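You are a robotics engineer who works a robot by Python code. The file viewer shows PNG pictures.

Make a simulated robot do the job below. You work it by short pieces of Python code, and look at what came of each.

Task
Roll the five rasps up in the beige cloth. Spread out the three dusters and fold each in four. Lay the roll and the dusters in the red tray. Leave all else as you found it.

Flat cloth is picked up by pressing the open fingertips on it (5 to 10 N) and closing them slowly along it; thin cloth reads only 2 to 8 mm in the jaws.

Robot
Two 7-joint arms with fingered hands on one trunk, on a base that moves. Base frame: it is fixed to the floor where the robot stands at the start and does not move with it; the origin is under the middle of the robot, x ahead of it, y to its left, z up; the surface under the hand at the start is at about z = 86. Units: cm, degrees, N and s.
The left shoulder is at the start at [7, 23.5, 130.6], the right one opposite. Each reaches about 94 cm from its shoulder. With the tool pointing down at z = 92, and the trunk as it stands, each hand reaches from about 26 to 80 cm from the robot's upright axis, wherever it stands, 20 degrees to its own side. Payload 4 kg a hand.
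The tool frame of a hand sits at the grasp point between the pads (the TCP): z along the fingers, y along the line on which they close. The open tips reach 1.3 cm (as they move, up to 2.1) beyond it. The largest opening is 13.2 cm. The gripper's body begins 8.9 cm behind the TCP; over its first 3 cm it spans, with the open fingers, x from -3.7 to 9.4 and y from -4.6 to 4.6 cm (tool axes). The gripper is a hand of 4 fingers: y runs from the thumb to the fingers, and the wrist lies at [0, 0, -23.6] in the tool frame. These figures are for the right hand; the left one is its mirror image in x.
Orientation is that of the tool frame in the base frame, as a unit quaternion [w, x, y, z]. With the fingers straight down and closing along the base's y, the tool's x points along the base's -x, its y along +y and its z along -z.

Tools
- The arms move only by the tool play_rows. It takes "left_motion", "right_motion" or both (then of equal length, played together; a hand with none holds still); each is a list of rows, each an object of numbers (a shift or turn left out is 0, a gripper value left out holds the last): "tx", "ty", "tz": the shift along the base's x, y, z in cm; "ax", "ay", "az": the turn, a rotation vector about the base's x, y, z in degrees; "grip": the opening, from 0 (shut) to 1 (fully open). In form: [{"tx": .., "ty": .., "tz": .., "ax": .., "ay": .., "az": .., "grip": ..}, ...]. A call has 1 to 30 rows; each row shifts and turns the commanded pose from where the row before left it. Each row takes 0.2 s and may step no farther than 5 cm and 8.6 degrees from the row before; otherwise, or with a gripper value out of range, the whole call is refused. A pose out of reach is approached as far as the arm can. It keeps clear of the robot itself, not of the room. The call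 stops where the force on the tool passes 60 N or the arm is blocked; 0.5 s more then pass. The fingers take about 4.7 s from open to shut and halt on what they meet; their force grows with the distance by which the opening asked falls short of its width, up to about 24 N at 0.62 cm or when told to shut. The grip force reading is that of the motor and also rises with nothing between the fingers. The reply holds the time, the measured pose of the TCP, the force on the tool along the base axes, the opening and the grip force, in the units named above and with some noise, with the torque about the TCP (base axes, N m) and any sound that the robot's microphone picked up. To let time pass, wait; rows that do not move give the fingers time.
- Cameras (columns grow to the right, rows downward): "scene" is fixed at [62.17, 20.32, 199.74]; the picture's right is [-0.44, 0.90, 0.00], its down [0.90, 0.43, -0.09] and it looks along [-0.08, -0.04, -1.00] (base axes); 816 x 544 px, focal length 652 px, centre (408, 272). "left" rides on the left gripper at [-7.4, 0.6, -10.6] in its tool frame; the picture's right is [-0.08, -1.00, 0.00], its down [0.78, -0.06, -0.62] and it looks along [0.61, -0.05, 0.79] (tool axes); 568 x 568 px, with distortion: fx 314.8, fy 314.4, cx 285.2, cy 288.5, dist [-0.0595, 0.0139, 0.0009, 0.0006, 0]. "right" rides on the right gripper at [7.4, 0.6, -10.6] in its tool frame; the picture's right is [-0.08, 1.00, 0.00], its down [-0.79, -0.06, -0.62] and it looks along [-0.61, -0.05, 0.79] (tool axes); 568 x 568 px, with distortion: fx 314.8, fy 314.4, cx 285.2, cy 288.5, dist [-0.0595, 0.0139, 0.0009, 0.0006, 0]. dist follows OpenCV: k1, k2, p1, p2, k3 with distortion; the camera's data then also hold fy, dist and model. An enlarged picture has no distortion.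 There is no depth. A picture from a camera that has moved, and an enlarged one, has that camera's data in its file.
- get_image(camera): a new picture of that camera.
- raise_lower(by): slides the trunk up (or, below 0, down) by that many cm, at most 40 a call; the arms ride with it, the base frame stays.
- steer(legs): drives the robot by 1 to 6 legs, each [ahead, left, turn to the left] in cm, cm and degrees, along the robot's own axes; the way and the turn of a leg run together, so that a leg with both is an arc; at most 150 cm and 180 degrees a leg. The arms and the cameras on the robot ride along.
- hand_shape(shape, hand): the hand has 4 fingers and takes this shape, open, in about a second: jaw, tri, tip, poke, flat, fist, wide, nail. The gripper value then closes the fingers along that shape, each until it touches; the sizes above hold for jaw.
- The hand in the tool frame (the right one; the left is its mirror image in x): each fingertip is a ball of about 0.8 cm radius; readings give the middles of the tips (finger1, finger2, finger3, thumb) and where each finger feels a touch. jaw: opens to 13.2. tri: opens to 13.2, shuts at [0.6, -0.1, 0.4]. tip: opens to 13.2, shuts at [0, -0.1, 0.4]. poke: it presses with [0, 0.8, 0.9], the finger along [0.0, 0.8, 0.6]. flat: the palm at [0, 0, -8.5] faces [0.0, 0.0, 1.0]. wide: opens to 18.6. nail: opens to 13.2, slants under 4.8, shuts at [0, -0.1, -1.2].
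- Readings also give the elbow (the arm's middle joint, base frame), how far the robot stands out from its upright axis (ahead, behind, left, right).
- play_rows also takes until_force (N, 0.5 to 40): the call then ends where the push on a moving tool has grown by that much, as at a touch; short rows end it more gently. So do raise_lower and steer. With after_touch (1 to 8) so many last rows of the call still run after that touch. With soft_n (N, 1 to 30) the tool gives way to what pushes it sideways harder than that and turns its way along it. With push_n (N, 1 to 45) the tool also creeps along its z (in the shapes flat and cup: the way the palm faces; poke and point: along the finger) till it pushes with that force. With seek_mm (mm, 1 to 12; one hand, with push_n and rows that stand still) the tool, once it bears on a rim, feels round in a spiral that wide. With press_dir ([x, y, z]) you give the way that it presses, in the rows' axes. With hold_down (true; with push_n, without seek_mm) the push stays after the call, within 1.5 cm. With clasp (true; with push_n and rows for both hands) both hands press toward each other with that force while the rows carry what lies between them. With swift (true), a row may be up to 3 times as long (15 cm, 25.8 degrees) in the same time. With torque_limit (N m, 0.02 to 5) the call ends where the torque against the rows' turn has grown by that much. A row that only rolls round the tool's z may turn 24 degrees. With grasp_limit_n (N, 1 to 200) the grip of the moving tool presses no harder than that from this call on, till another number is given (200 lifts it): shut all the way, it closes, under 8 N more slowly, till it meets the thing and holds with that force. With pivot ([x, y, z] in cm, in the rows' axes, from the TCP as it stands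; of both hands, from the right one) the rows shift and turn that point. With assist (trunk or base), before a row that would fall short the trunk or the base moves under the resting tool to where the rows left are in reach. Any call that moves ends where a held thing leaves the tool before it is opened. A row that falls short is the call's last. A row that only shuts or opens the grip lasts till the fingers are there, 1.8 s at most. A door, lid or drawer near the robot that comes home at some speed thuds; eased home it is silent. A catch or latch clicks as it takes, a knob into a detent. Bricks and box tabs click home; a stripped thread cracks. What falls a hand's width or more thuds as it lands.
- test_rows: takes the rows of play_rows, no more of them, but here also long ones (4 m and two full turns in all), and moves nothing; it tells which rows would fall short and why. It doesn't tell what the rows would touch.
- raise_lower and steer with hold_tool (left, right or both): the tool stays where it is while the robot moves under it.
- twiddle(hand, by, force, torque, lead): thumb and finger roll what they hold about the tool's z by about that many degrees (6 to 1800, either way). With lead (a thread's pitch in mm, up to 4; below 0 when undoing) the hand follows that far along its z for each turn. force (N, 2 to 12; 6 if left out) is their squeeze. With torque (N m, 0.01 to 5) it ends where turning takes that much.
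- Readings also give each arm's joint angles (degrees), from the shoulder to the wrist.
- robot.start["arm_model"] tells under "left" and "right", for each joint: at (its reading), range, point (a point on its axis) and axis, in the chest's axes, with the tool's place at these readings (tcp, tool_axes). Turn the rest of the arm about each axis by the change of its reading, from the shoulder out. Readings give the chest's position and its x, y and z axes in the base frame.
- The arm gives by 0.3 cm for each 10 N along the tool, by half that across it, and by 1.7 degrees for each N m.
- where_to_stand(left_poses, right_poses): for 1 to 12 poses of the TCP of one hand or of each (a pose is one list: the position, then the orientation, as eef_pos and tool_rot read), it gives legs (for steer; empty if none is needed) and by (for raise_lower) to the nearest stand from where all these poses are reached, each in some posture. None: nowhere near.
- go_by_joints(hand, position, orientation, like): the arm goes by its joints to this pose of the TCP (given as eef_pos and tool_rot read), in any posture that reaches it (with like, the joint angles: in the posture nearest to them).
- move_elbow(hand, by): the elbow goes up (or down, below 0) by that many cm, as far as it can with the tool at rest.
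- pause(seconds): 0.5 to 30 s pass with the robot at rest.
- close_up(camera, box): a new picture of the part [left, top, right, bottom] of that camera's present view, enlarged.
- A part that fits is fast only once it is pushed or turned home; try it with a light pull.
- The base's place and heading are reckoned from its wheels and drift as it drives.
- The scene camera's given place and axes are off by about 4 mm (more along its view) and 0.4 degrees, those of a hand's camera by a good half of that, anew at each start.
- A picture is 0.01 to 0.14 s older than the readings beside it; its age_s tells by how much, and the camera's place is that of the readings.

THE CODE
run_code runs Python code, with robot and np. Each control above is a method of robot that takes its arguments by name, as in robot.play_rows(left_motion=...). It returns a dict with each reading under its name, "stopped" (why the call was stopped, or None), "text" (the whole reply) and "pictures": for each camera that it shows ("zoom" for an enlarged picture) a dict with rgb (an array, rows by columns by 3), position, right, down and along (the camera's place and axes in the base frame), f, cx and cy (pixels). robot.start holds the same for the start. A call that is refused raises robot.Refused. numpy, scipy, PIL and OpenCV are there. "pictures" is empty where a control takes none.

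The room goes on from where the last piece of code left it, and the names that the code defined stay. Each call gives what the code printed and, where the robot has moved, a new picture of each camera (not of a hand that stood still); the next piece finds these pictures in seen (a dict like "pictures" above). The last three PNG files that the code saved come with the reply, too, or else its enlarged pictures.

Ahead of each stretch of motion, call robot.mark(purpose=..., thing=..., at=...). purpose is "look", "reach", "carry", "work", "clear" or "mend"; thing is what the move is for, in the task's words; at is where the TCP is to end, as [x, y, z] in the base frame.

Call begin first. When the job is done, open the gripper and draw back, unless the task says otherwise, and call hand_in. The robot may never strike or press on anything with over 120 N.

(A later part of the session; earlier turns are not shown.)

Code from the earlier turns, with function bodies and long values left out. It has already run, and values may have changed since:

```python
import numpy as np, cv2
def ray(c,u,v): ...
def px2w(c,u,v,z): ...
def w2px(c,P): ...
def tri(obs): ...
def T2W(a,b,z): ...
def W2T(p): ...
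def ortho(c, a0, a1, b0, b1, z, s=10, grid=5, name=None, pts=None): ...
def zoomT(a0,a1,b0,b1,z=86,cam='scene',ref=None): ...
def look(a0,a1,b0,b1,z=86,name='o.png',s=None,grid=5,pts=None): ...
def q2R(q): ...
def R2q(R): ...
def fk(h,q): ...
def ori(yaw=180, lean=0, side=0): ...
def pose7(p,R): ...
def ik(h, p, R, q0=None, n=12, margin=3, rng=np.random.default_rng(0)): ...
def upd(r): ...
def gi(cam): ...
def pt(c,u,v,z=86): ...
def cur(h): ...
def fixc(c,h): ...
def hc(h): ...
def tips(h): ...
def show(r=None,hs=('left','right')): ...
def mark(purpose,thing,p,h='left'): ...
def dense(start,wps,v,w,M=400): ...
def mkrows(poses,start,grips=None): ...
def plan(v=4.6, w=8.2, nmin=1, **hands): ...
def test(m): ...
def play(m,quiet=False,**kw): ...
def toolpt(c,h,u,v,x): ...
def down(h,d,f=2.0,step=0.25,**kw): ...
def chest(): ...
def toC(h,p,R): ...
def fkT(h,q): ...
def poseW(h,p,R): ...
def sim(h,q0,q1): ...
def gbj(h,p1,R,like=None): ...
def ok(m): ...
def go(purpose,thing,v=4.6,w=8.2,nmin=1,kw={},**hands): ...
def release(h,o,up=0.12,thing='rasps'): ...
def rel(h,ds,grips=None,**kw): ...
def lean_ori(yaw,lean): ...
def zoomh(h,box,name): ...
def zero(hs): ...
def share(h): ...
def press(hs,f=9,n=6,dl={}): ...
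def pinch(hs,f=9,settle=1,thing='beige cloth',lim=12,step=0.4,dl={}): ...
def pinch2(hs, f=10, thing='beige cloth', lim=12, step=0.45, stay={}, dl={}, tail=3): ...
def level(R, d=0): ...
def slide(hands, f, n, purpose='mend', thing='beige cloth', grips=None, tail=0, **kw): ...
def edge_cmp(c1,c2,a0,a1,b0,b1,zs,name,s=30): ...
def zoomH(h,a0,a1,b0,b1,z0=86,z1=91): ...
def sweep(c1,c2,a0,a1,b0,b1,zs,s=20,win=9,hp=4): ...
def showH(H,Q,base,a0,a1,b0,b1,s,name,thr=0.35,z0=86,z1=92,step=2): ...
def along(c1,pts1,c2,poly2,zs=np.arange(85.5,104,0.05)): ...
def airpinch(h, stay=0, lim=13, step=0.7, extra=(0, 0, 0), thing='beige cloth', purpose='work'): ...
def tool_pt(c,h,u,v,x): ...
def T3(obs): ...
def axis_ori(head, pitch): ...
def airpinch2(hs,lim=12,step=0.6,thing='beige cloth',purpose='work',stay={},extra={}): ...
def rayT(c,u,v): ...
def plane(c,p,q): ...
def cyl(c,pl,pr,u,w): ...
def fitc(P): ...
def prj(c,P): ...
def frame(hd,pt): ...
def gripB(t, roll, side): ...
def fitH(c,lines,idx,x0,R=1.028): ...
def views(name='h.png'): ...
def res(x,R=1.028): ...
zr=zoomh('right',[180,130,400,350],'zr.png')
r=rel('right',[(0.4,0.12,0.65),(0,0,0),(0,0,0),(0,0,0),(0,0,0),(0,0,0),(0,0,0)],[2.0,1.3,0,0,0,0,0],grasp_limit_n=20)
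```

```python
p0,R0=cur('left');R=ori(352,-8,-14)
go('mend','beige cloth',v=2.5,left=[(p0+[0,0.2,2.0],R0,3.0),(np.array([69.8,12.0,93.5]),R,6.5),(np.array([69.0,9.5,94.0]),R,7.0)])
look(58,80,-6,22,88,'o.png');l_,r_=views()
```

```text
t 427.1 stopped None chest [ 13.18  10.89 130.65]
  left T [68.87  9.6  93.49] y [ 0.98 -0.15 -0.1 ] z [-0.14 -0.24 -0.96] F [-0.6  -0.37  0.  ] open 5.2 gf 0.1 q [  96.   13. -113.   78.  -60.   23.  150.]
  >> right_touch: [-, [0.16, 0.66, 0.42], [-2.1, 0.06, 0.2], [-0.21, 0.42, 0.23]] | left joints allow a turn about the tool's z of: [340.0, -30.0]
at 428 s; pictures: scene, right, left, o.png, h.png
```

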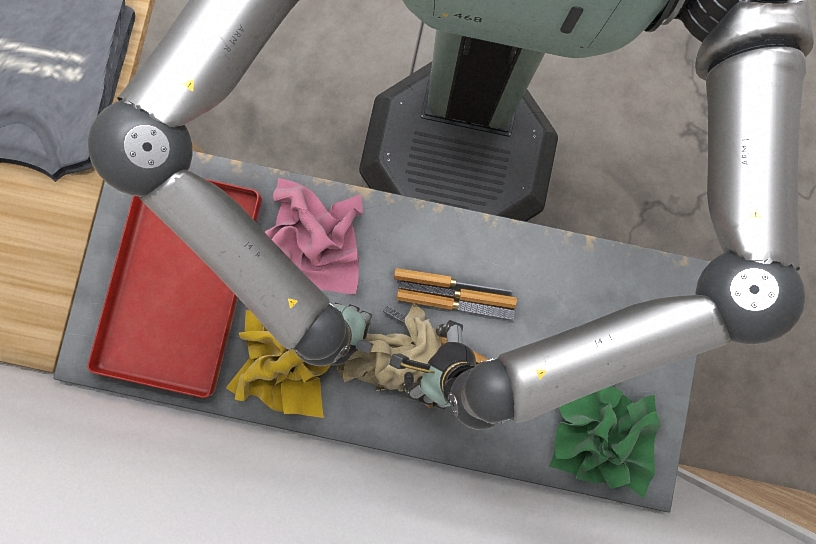

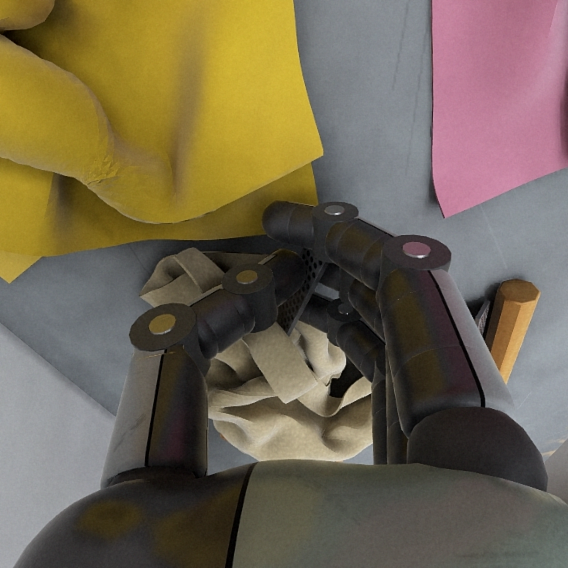

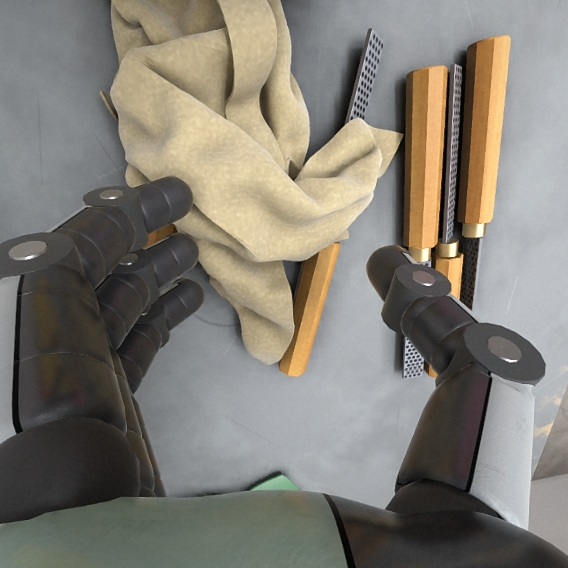

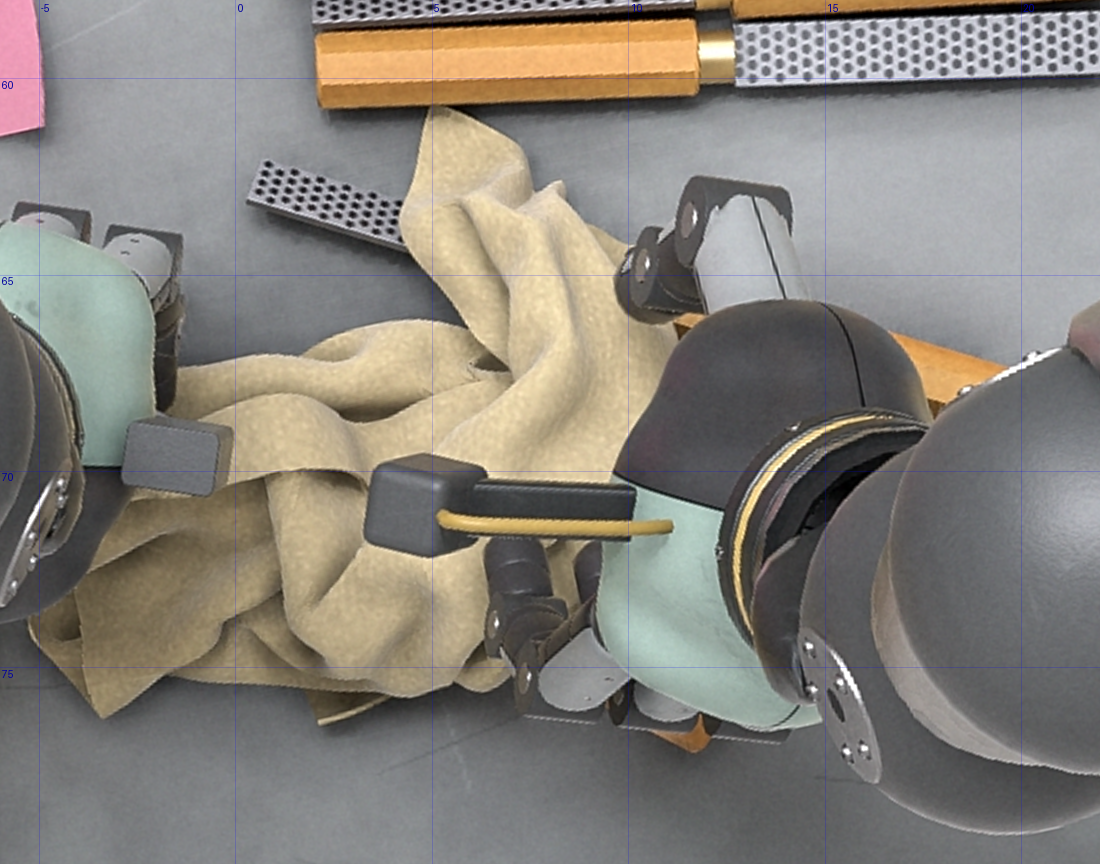

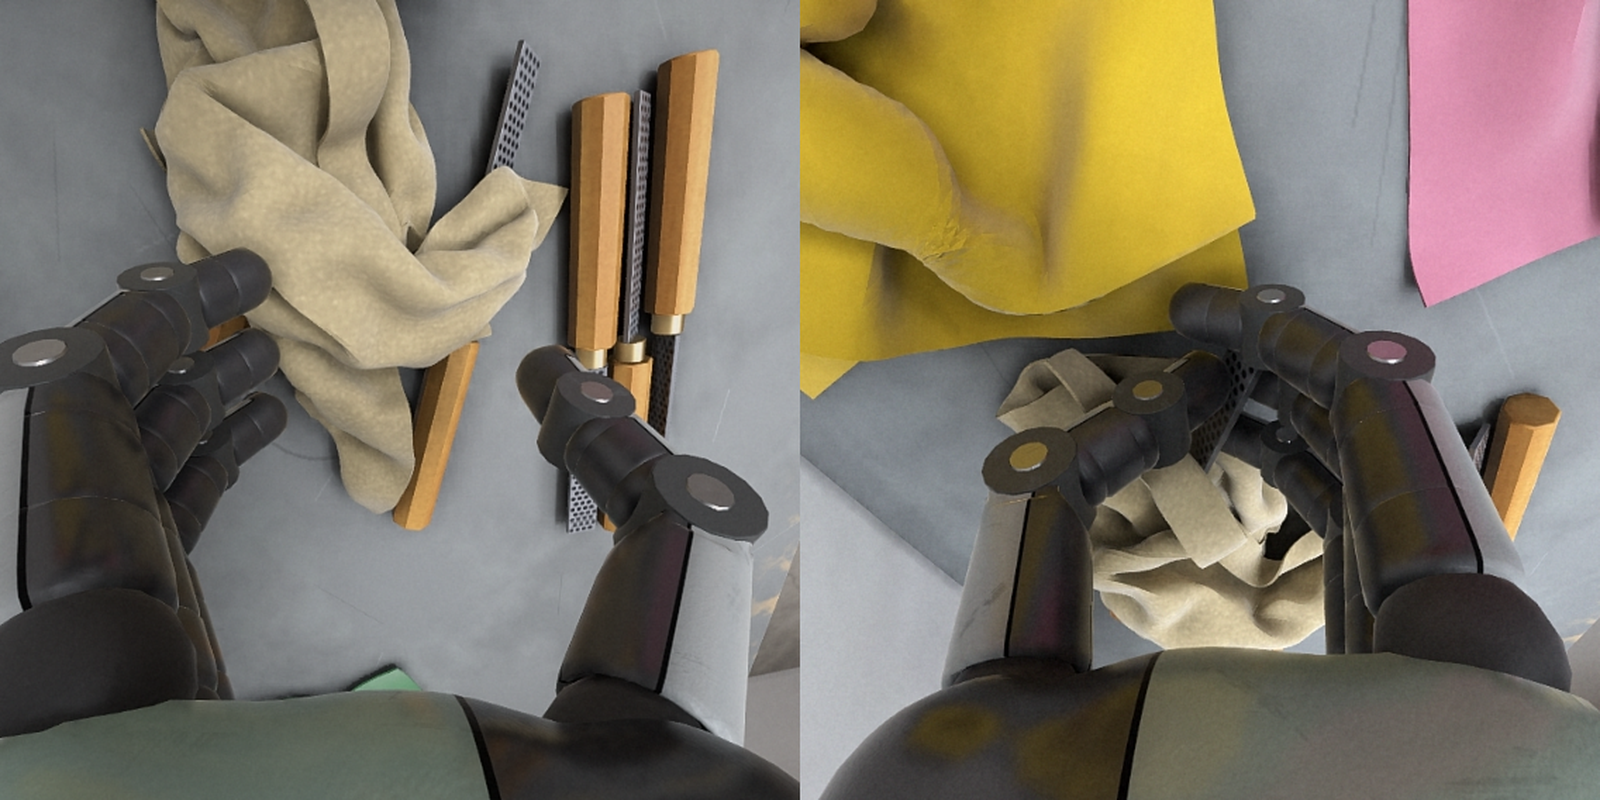

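```python
R=ori(337,-3,-9)
go('mend','beige cloth',v=1.8,left=[(np.array([69.4,8.9,92.0]),R,4.6),(np.array([69.4,8.5,88.7]),R,4.2)])
l_,r_=views()
```

```text
t 429.4 stopped None chest [ 13.16  10.85 130.65]
  left T [69.37  8.44 88.74] y [ 0.92 -0.39  0.02] z [-0.05 -0.16 -0.99] F [-0.1   0.02  0.5 ] open 3.5 gf 3.5 q [  94.    7. -119.   76.  -55.   16.  140.]
  >> right_touch: [-, [0.29, 0.82, 0.45], [-2.0, 0.15, 0.16], [-0.16, 0.36, 0.25]] | left joints allow a turn about the tool's z of: [330.0, -50.0]
at 430 s; pictures: scene, left, h.png
```

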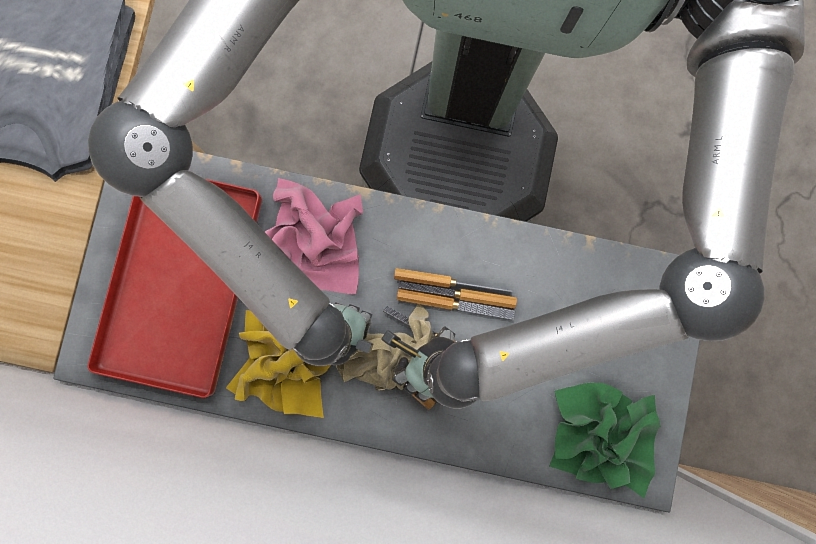

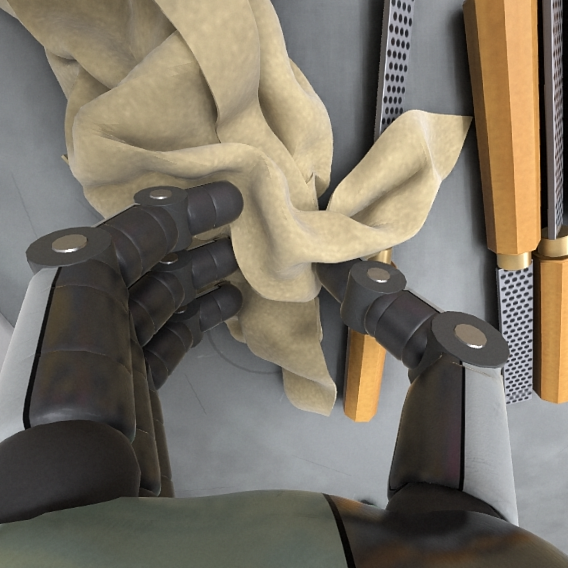

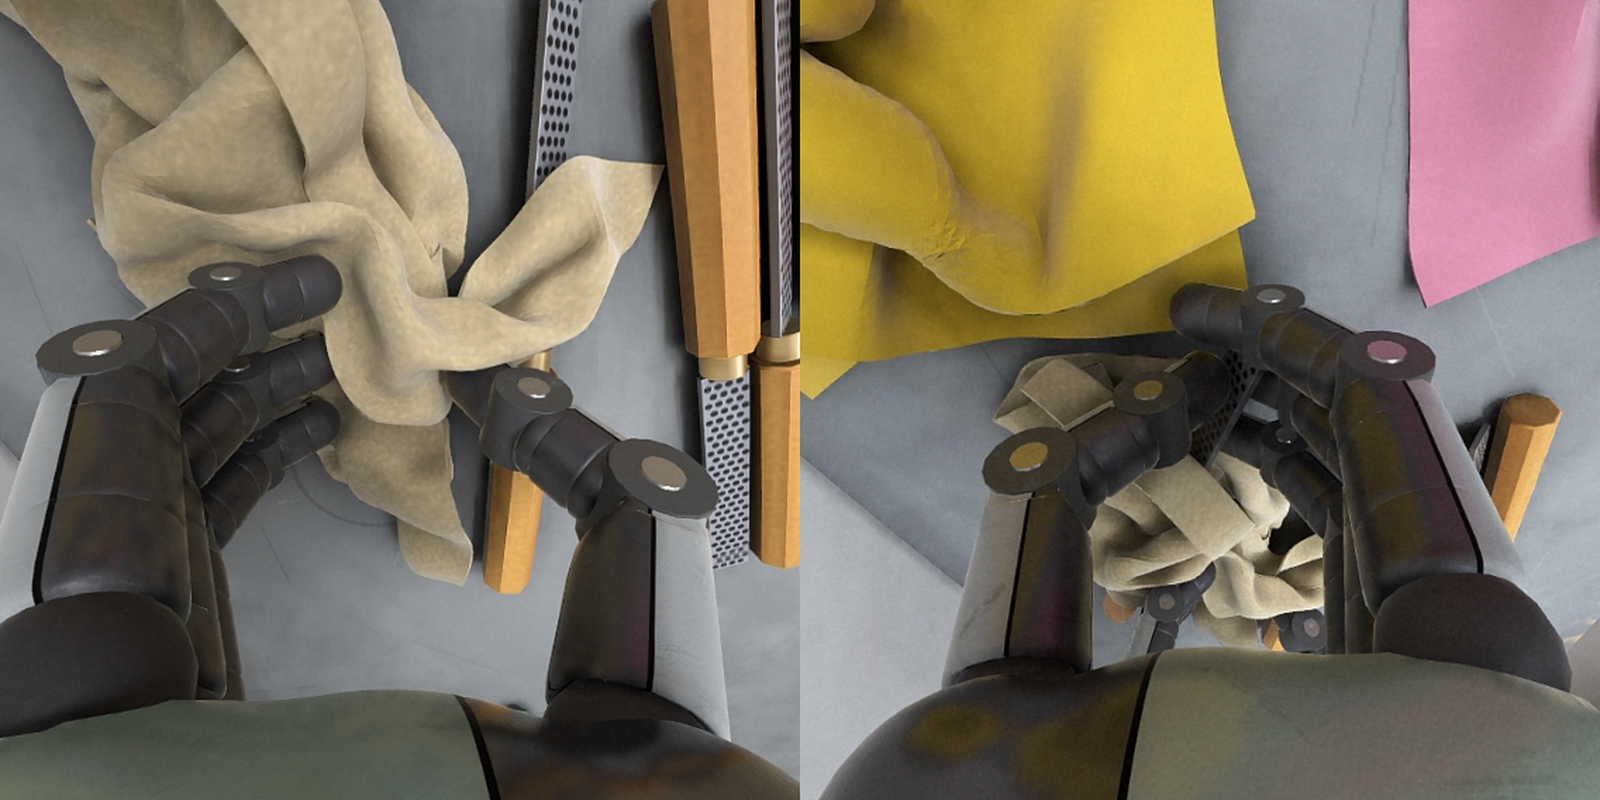

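```python
r=airpinch('left',0,13,0.6,extra=(0,0,-0.8),purpose='mend')
l_,r_=views()
```

```text
t 431.5 stopped None chest [ 13.14  10.84 130.65]
  left T [69.41  8.41 88.03] y [ 0.92 -0.39  0.02] z [-0.05 -0.16 -0.99] F [ 0.54 -0.34  4.1 ] open 1.09 gf 12.8 q [  93.    7. -119.   76.  -55.   16.  139.]
  >> left_mean force: [0.54, -0.19, 3.41] | right_mean force: [-0.63, -0.17, 0.65] | right_touch: [-, [0.2, 0.8, 0.39], [-2.09, 0.11, 0.2], [-0.09, 0.36, 0.25]] | left joints allow a turn about the tool's z of: [330.0, -50.0]
[[-2.32, 0.79, 0.33], [0.0, 1.51, 0.48], [2.32, 0.91, 0.33], [0.0, -0.88, 0.04]]
at 431 s; pictures: scene, left, h.png
```

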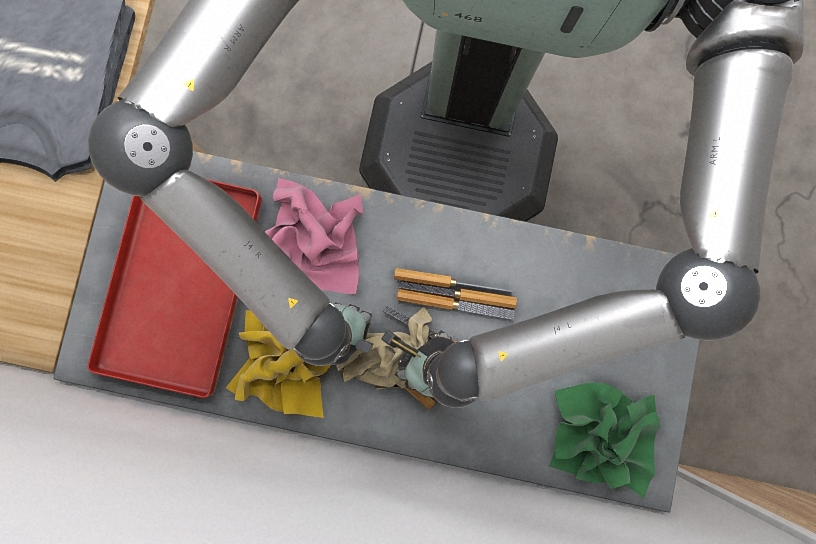

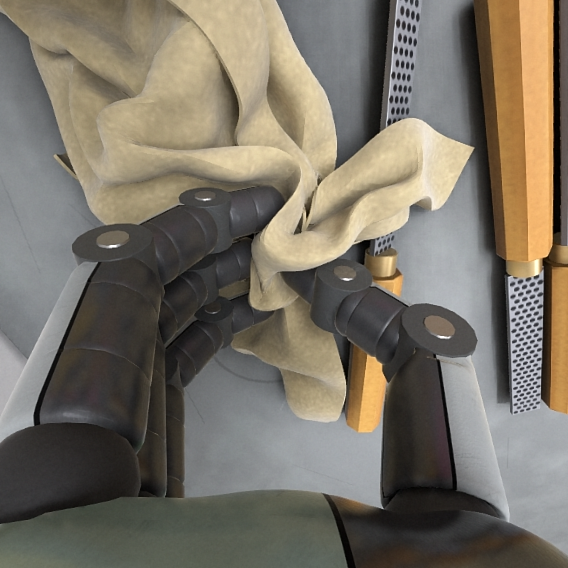

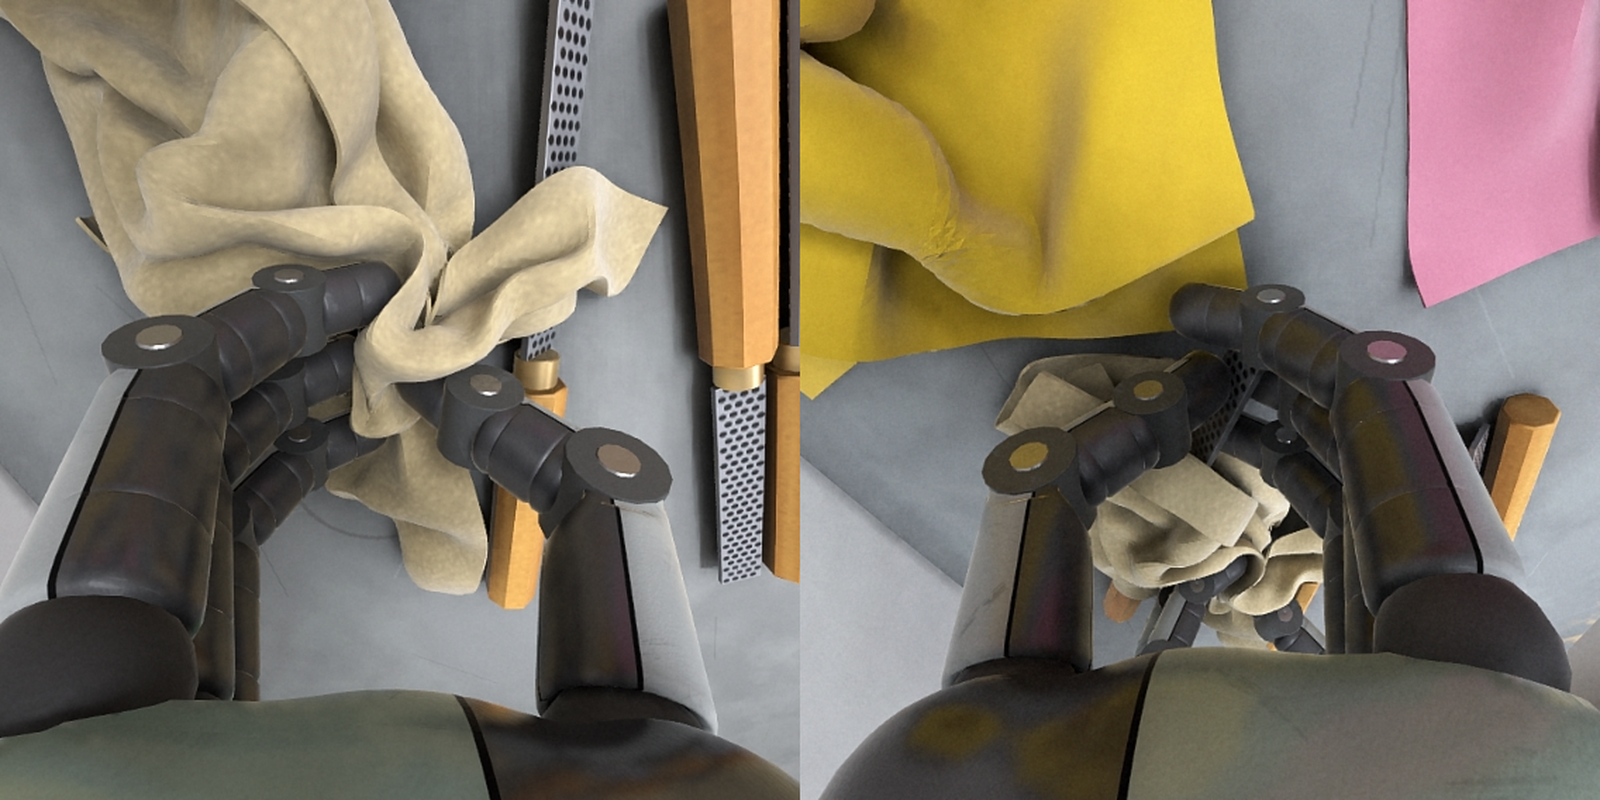

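```python
p0,R0=cur('left');R=ori(345,-3,-12)
r=go('mend','beige cloth',v=1.0,kw=dict(until_force=8),left=[(p0+[0.5,1.2,1.8],R0),(np.array([71.5,15.0,90.8]),R)])
show(r);look(58,84,-8,26,88,'o.png');l_,r_=views()
```

```text
t 435.2 stopped None chest [ 13.18  10.91 130.62]
  left T [71.48 14.98 90.62] y [ 0.97 -0.26  0.  ] z [-0.05 -0.2  -0.98] F [-0.15 -3.15 -0.5 ] open 0.32 gf 12.7 q [  96.   17. -118.   79.  -55.   18.  141.]
  >> right_touch: [-, [0.09, 0.56, 0.38], [-2.17, 0.34, 0.33], [-0.09, 0.39, 0.25]] | left joints allow a turn about the tool's z of: [330.0, -40.0]
t 435.2 stopped None chest [ 13.18  10.91 130.62]
  left T [71.48 14.98 90.62] y [ 0.97 -0.26  0.  ] z [-0.05 -0.2  -0.98] F [-0.15 -3.15 -0.5 ] open 0.32 gf 12.7 q [  96.   17. -118.   79.  -55.   18.  141.]
  right T [68.28 -4.63 88.44] y [-0.99  0.13  0.03] z [-0.02  0.08 -1.  ] F [-0.36  2.76  0.8 ] open 0.09 gf 19.8 q [  98.   25. -123.   90.  -57.   10.  -17.]
  >> right_touch: [-, [0.09, 0.56, 0.38], [-2.17, 0.34, 0.33], [-0.09, 0.39, 0.25]] | left joints allow a turn about the tool's z of: [330.0, -40.0]
at 435 s; pictures: scene, left, o.png, h.png
```

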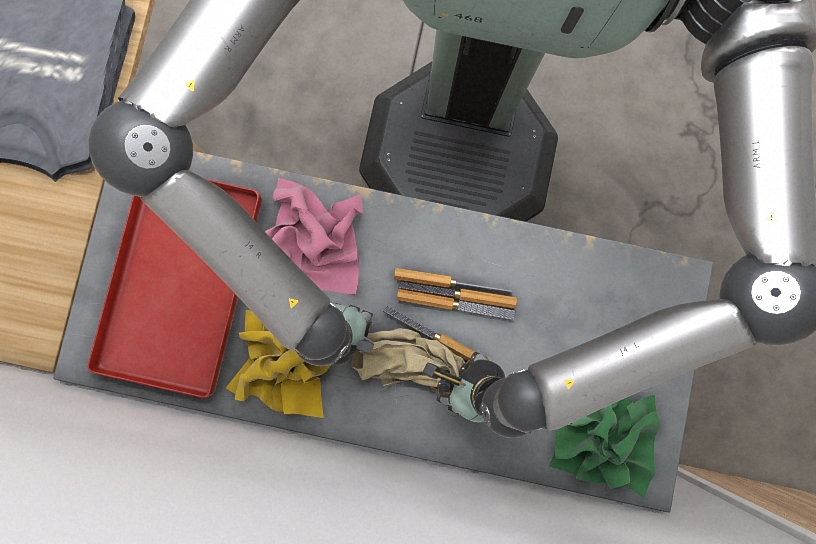

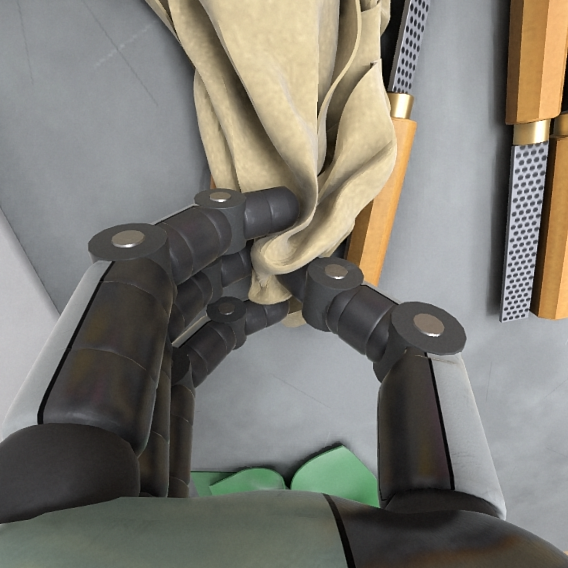

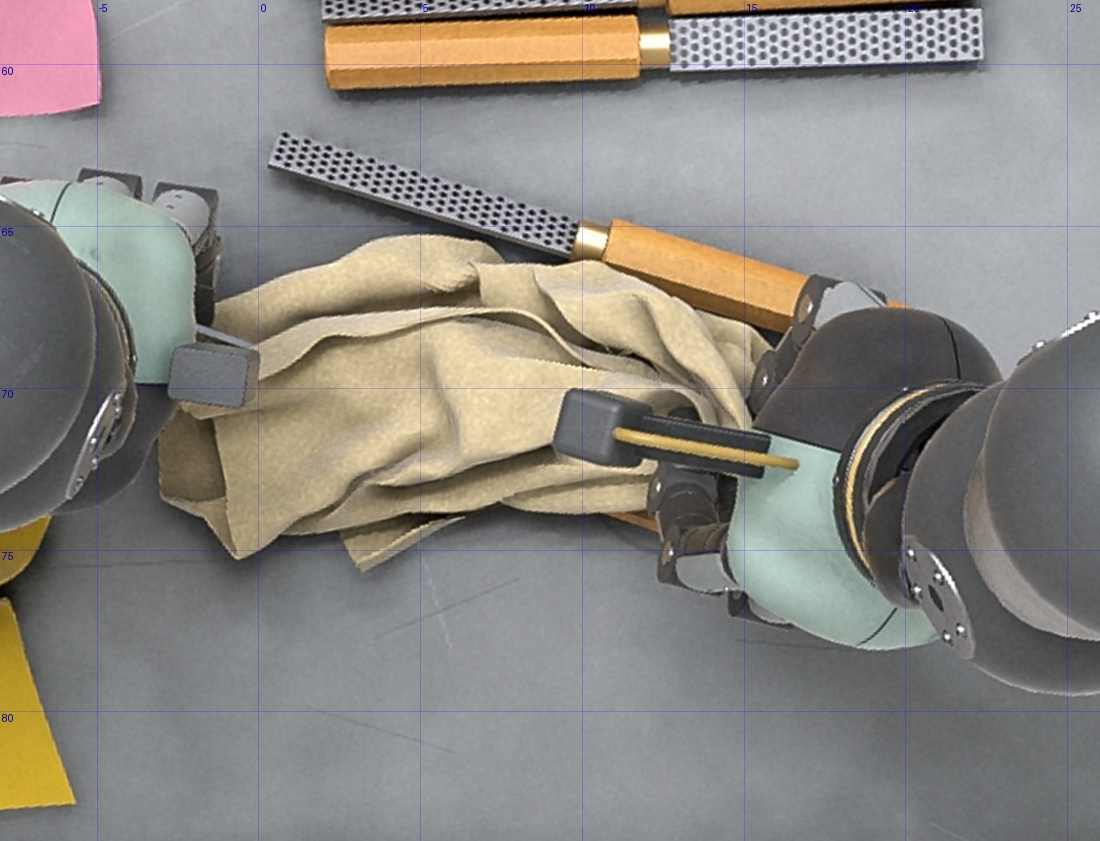

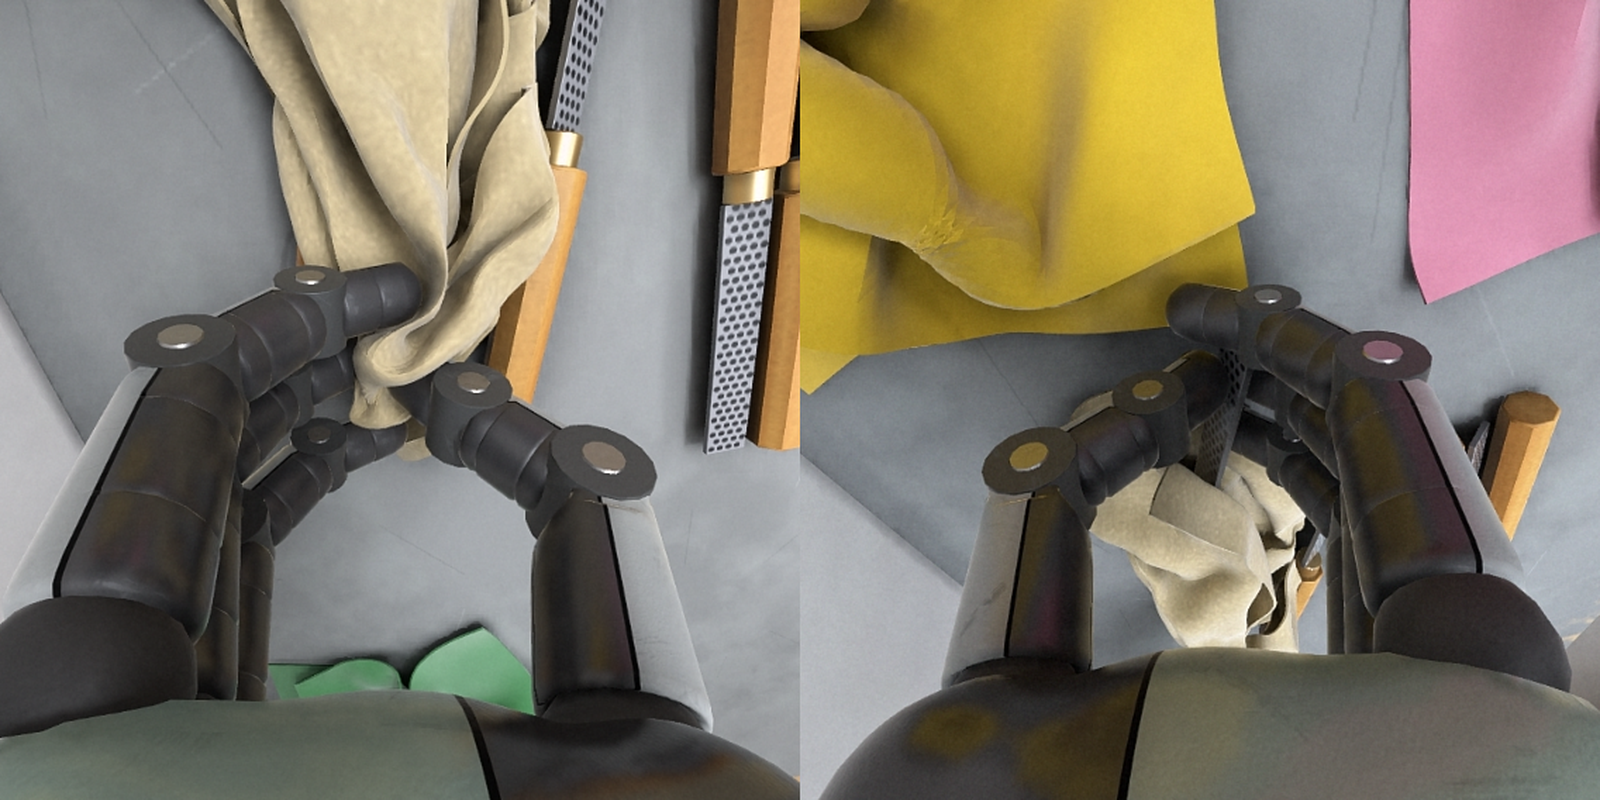

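```python
mark('mend','beige cloth',cur('left')[0]+[0.5,2,0],'left')
r=rel('left',[(0.1,0.4,0)]*5,until_force=2.5);show(r)
look(58,84,-8,26,88,'o.png');l_,r_=views()
```

```text
t 436.6 stopped None chest [ 13.19  10.92 130.62]
  left T [71.94 16.89 90.67] y [ 0.97 -0.26  0.  ] z [-0.05 -0.21 -0.98] F [-0.35 -4.85 -1.2 ] open 0.31 gf 12.8 q [  96.   19. -118.   79.  -55.   19.  138.]
  >> right_touch: [-, [-0.02, 0.61, 0.37], [-2.27, 0.3, 0.24], [-0.12, 0.43, 0.23]] | left joints allow a turn about the tool's z of: [330.0, -40.0]
t 436.6 stopped None chest [ 13.19  10.92 130.62]
  left T [71.94 16.89 90.67] y [ 0.97 -0.26  0.  ] z [-0.05 -0.21 -0.98] F [-0.35 -4.85 -1.2 ] open 0.31 gf 12.8 q [  96.   19. -118.   79.  -55.   19.  138.]
  right T [68.3  -4.55 88.47] y [-0.99  0.13  0.03] z [-0.02  0.08 -1.  ] F [-0.42  4.22  1.  ] open 0.07 gf 20.5 q [  98.   25. -123.   90.  -57.   10.  -17.]
  >> right_touch: [-, [-0.02, 0.61, 0.37], [-2.27, 0.3, 0.24], [-0.12, 0.43, 0.23]] | left joints allow a turn about the tool's z of: [330.0, -40.0]
at 437 s; pictures: scene, left, o.png, h.png
```

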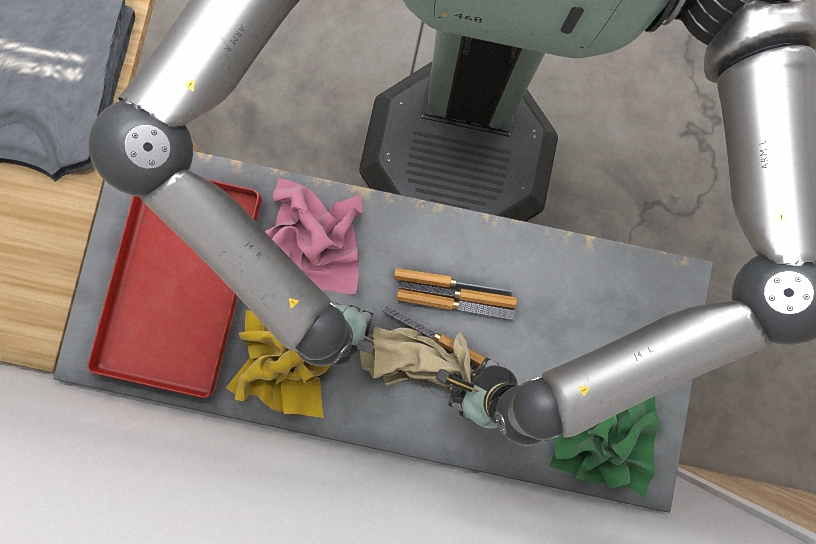

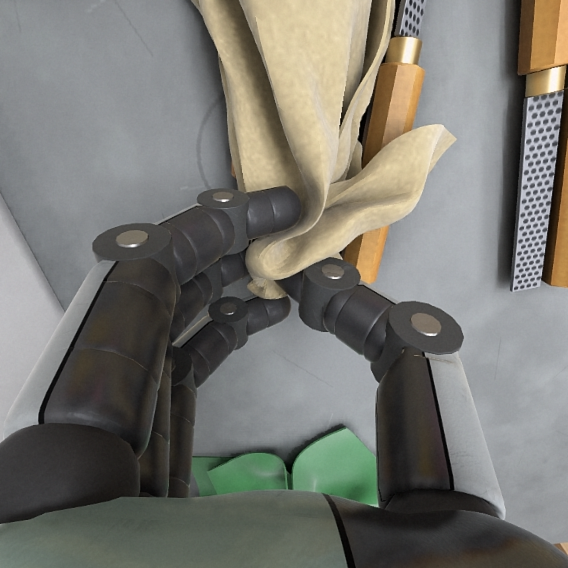

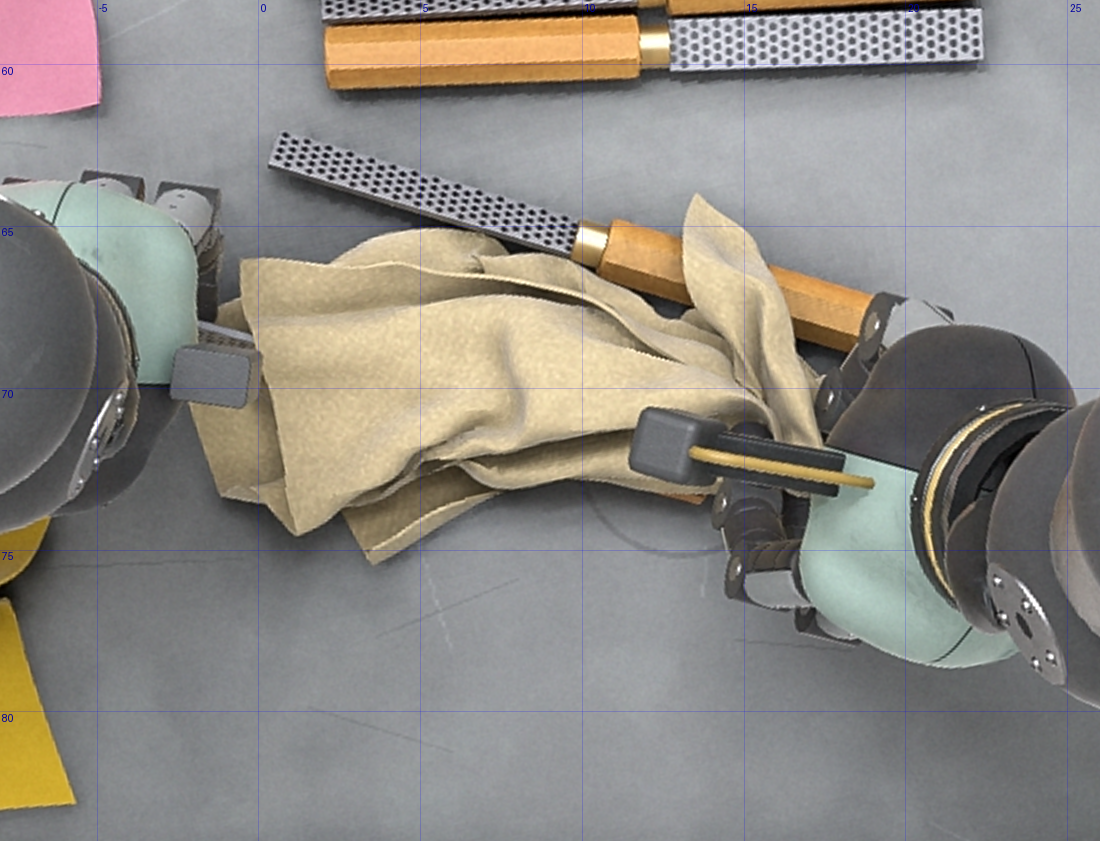

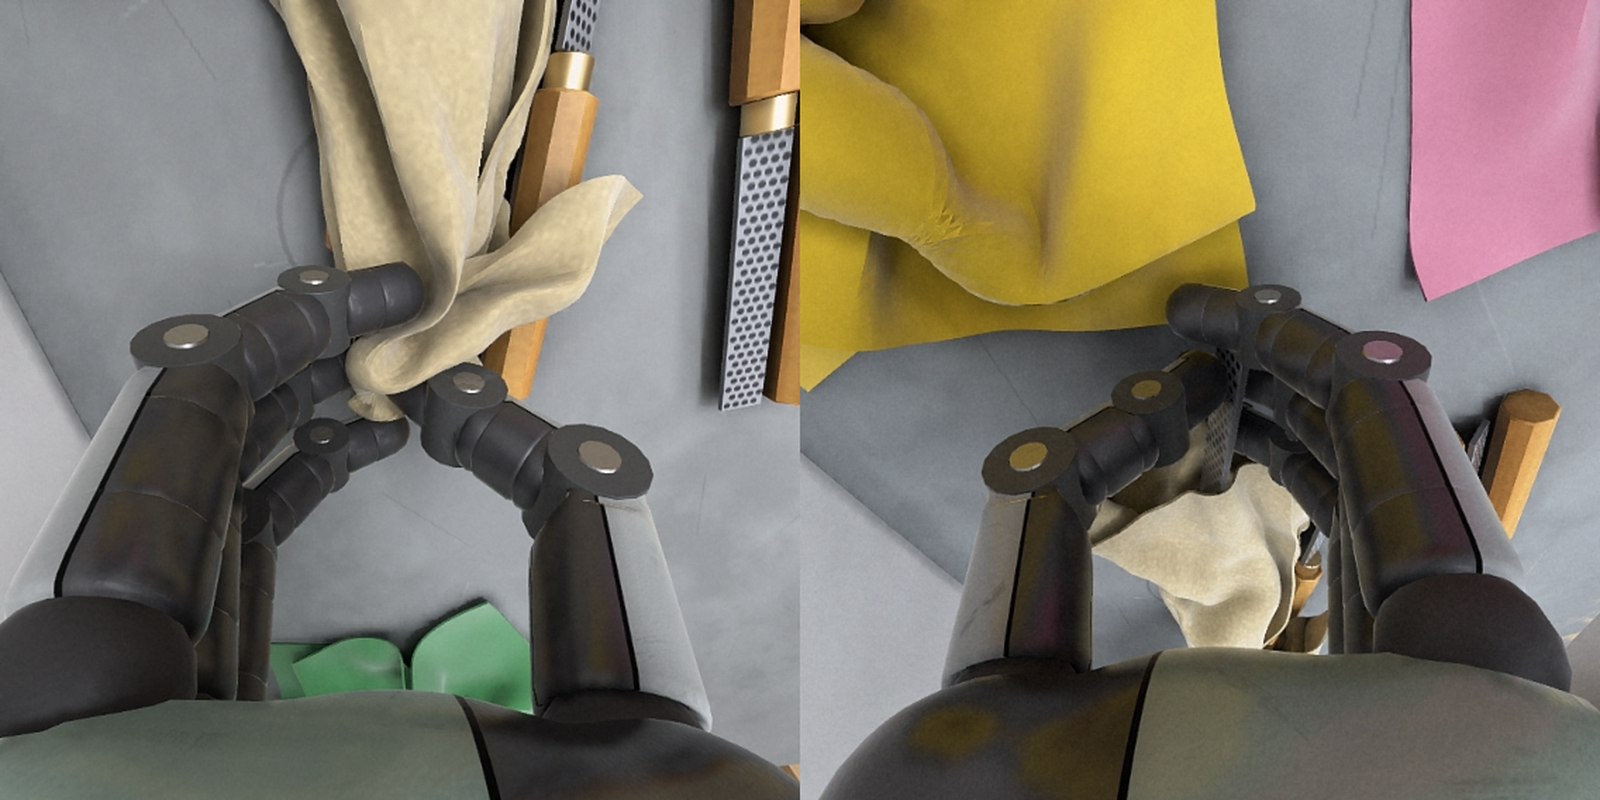

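```python
p0,R0=cur('left');R=ori(355,0,-25)
r=go('mend','beige cloth',v=2.0,left=[(np.array([72.2,13.0,93.5]),R0),(np.array([74.5,7.5,96.0]),ori(350,-2,-22)),(np.array([78.0,4.0,94.0]),R),(np.array([79.0,3.0,90.0]),R)])
show(r);look(58,86,-8,26,88,'o.png');l_,r_=views()
```

```text
t 440.6 stopped None chest [ 13.2   10.85 130.68]
  left T [79.03  3.09 90.01] y [ 1.   -0.08  0.04] z [ 0.   -0.42 -0.91] F [-0.44  0.31  0.2 ] open 0.0 gf 13.1 q [  88.    2. -114.   51.  -47.   27.  144.]
  >> right_touch: [-, [0.19, 0.79, 0.45], [-2.1, -0.07, 0.07], [-0.26, 0.43, 0.25]] | left joints allow a turn about the tool's z of: [340.0, -70.0]
t 440.6 stopped None chest [ 13.2   10.85 130.68]
  left T [79.03  3.09 90.01] y [ 1.   -0.08  0.04] z [ 0.   -0.42 -0.91] F [-0.44  0.31  0.2 ] open 0.0 gf 13.1 q [  88.    2. -114.   51.  -47.   27.  144.]
  right T [68.28 -4.77 88.38] y [-0.99  0.14  0.03] z [-0.02  0.07 -1.  ] F [-0.79 -1.15  0.9 ] open 0.03 gf 19.8 q [  98.   25. -123.   90.  -57.   10.  -16.]
  >> right_touch: [-, [0.19, 0.79, 0.45], [-2.1, -0.07, 0.07], [-0.26, 0.43, 0.25]] | left joints allow a turn about the tool's z of: [340.0, -70.0]
at 441 s; pictures: scene, left, o.png, h.png
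```

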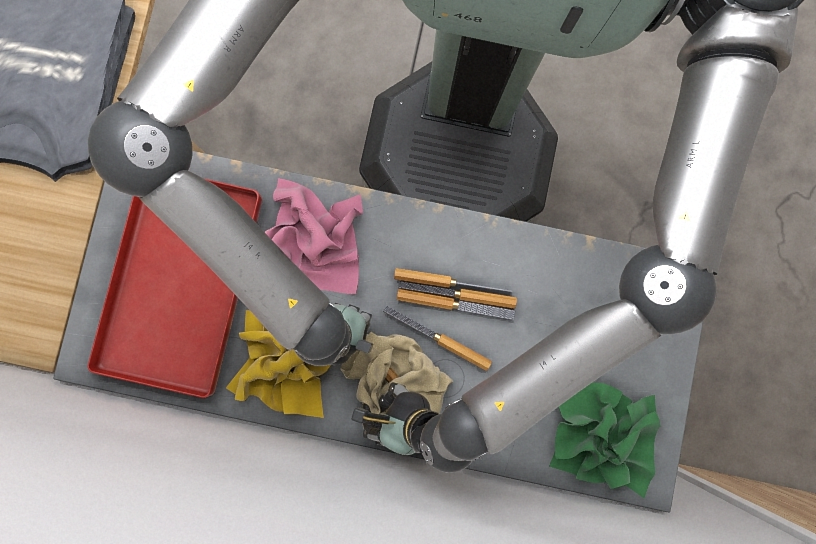

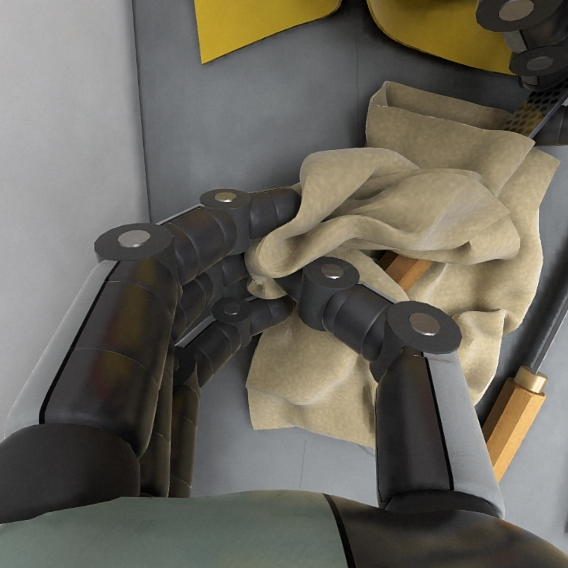

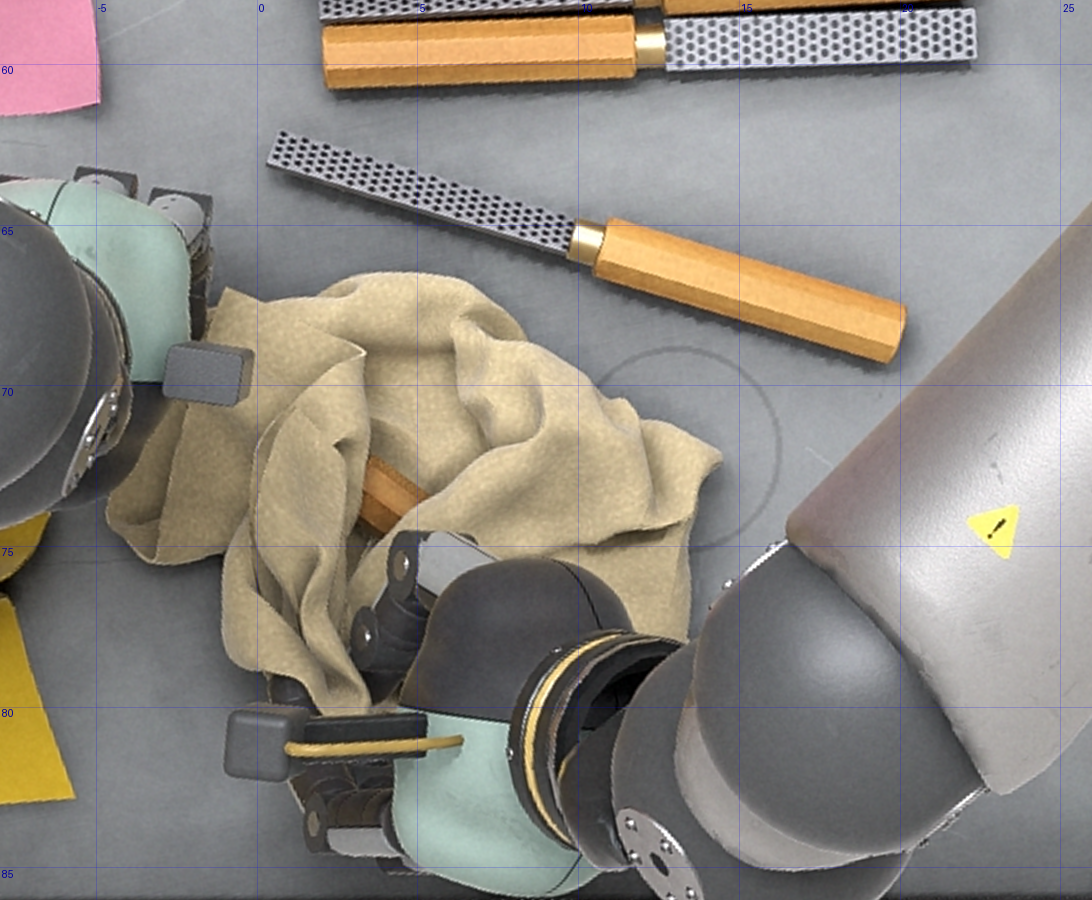

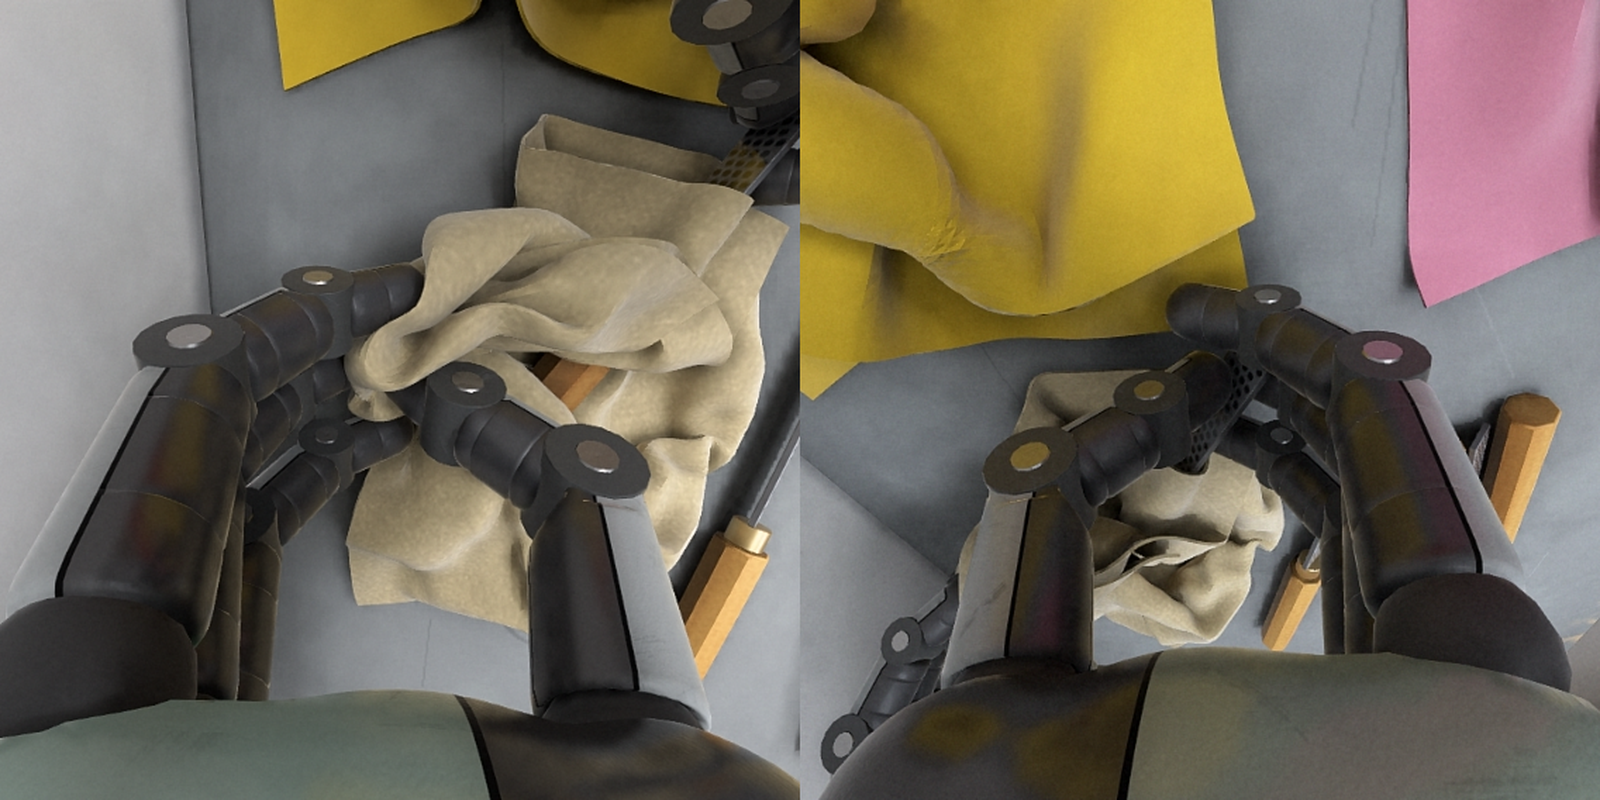

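```python
pr,Rr=cur('right');R=ori(355,0,-25)
r=go('mend','beige cloth',v=2.0,left=[(np.array([78.0,3.3,96.0]),R),(np.array([77.5,2.5,99.5]),R)],right=[(pr+[0.1,0,0],Rr),(pr+[0.8,0,0.1],ori(193,0,4))])
look(58,86,-8,26,88,'o.png');l_,r_=views()
```

```text
t 442.9 stopped None chest [ 13.2   10.84 130.64]
  left T [77.48  2.62 99.43] y [ 1.   -0.07  0.03] z [-0.   -0.42 -0.91] F [-1.1   0.99 -1.9 ] open 0.0 gf 12.5 q [  97.    7. -109.   63.  -54.   26.  150.]
  right T [69.14 -4.74 88.56] y [-0.98 -0.22 -0.02] z [ 0.    0.08 -1.  ] F [ 0.42 -1.65  1.8 ] open 0.03 gf 20.2 q [ 100.   24. -126.   90.  -54.   11.  -36.]
  >> right_touch: [-, [0.4, 1.47, 0.39], [-1.84, -0.37, -0.22], [-0.48, 0.51, 0.1]] | left joints allow a turn about the tool's z of: [350.0, -50.0] | right joints allow a turn about the tool's z of: [220.0, -140.0]
at 443 s; pictures: scene, right, left, o.png, h.png
```

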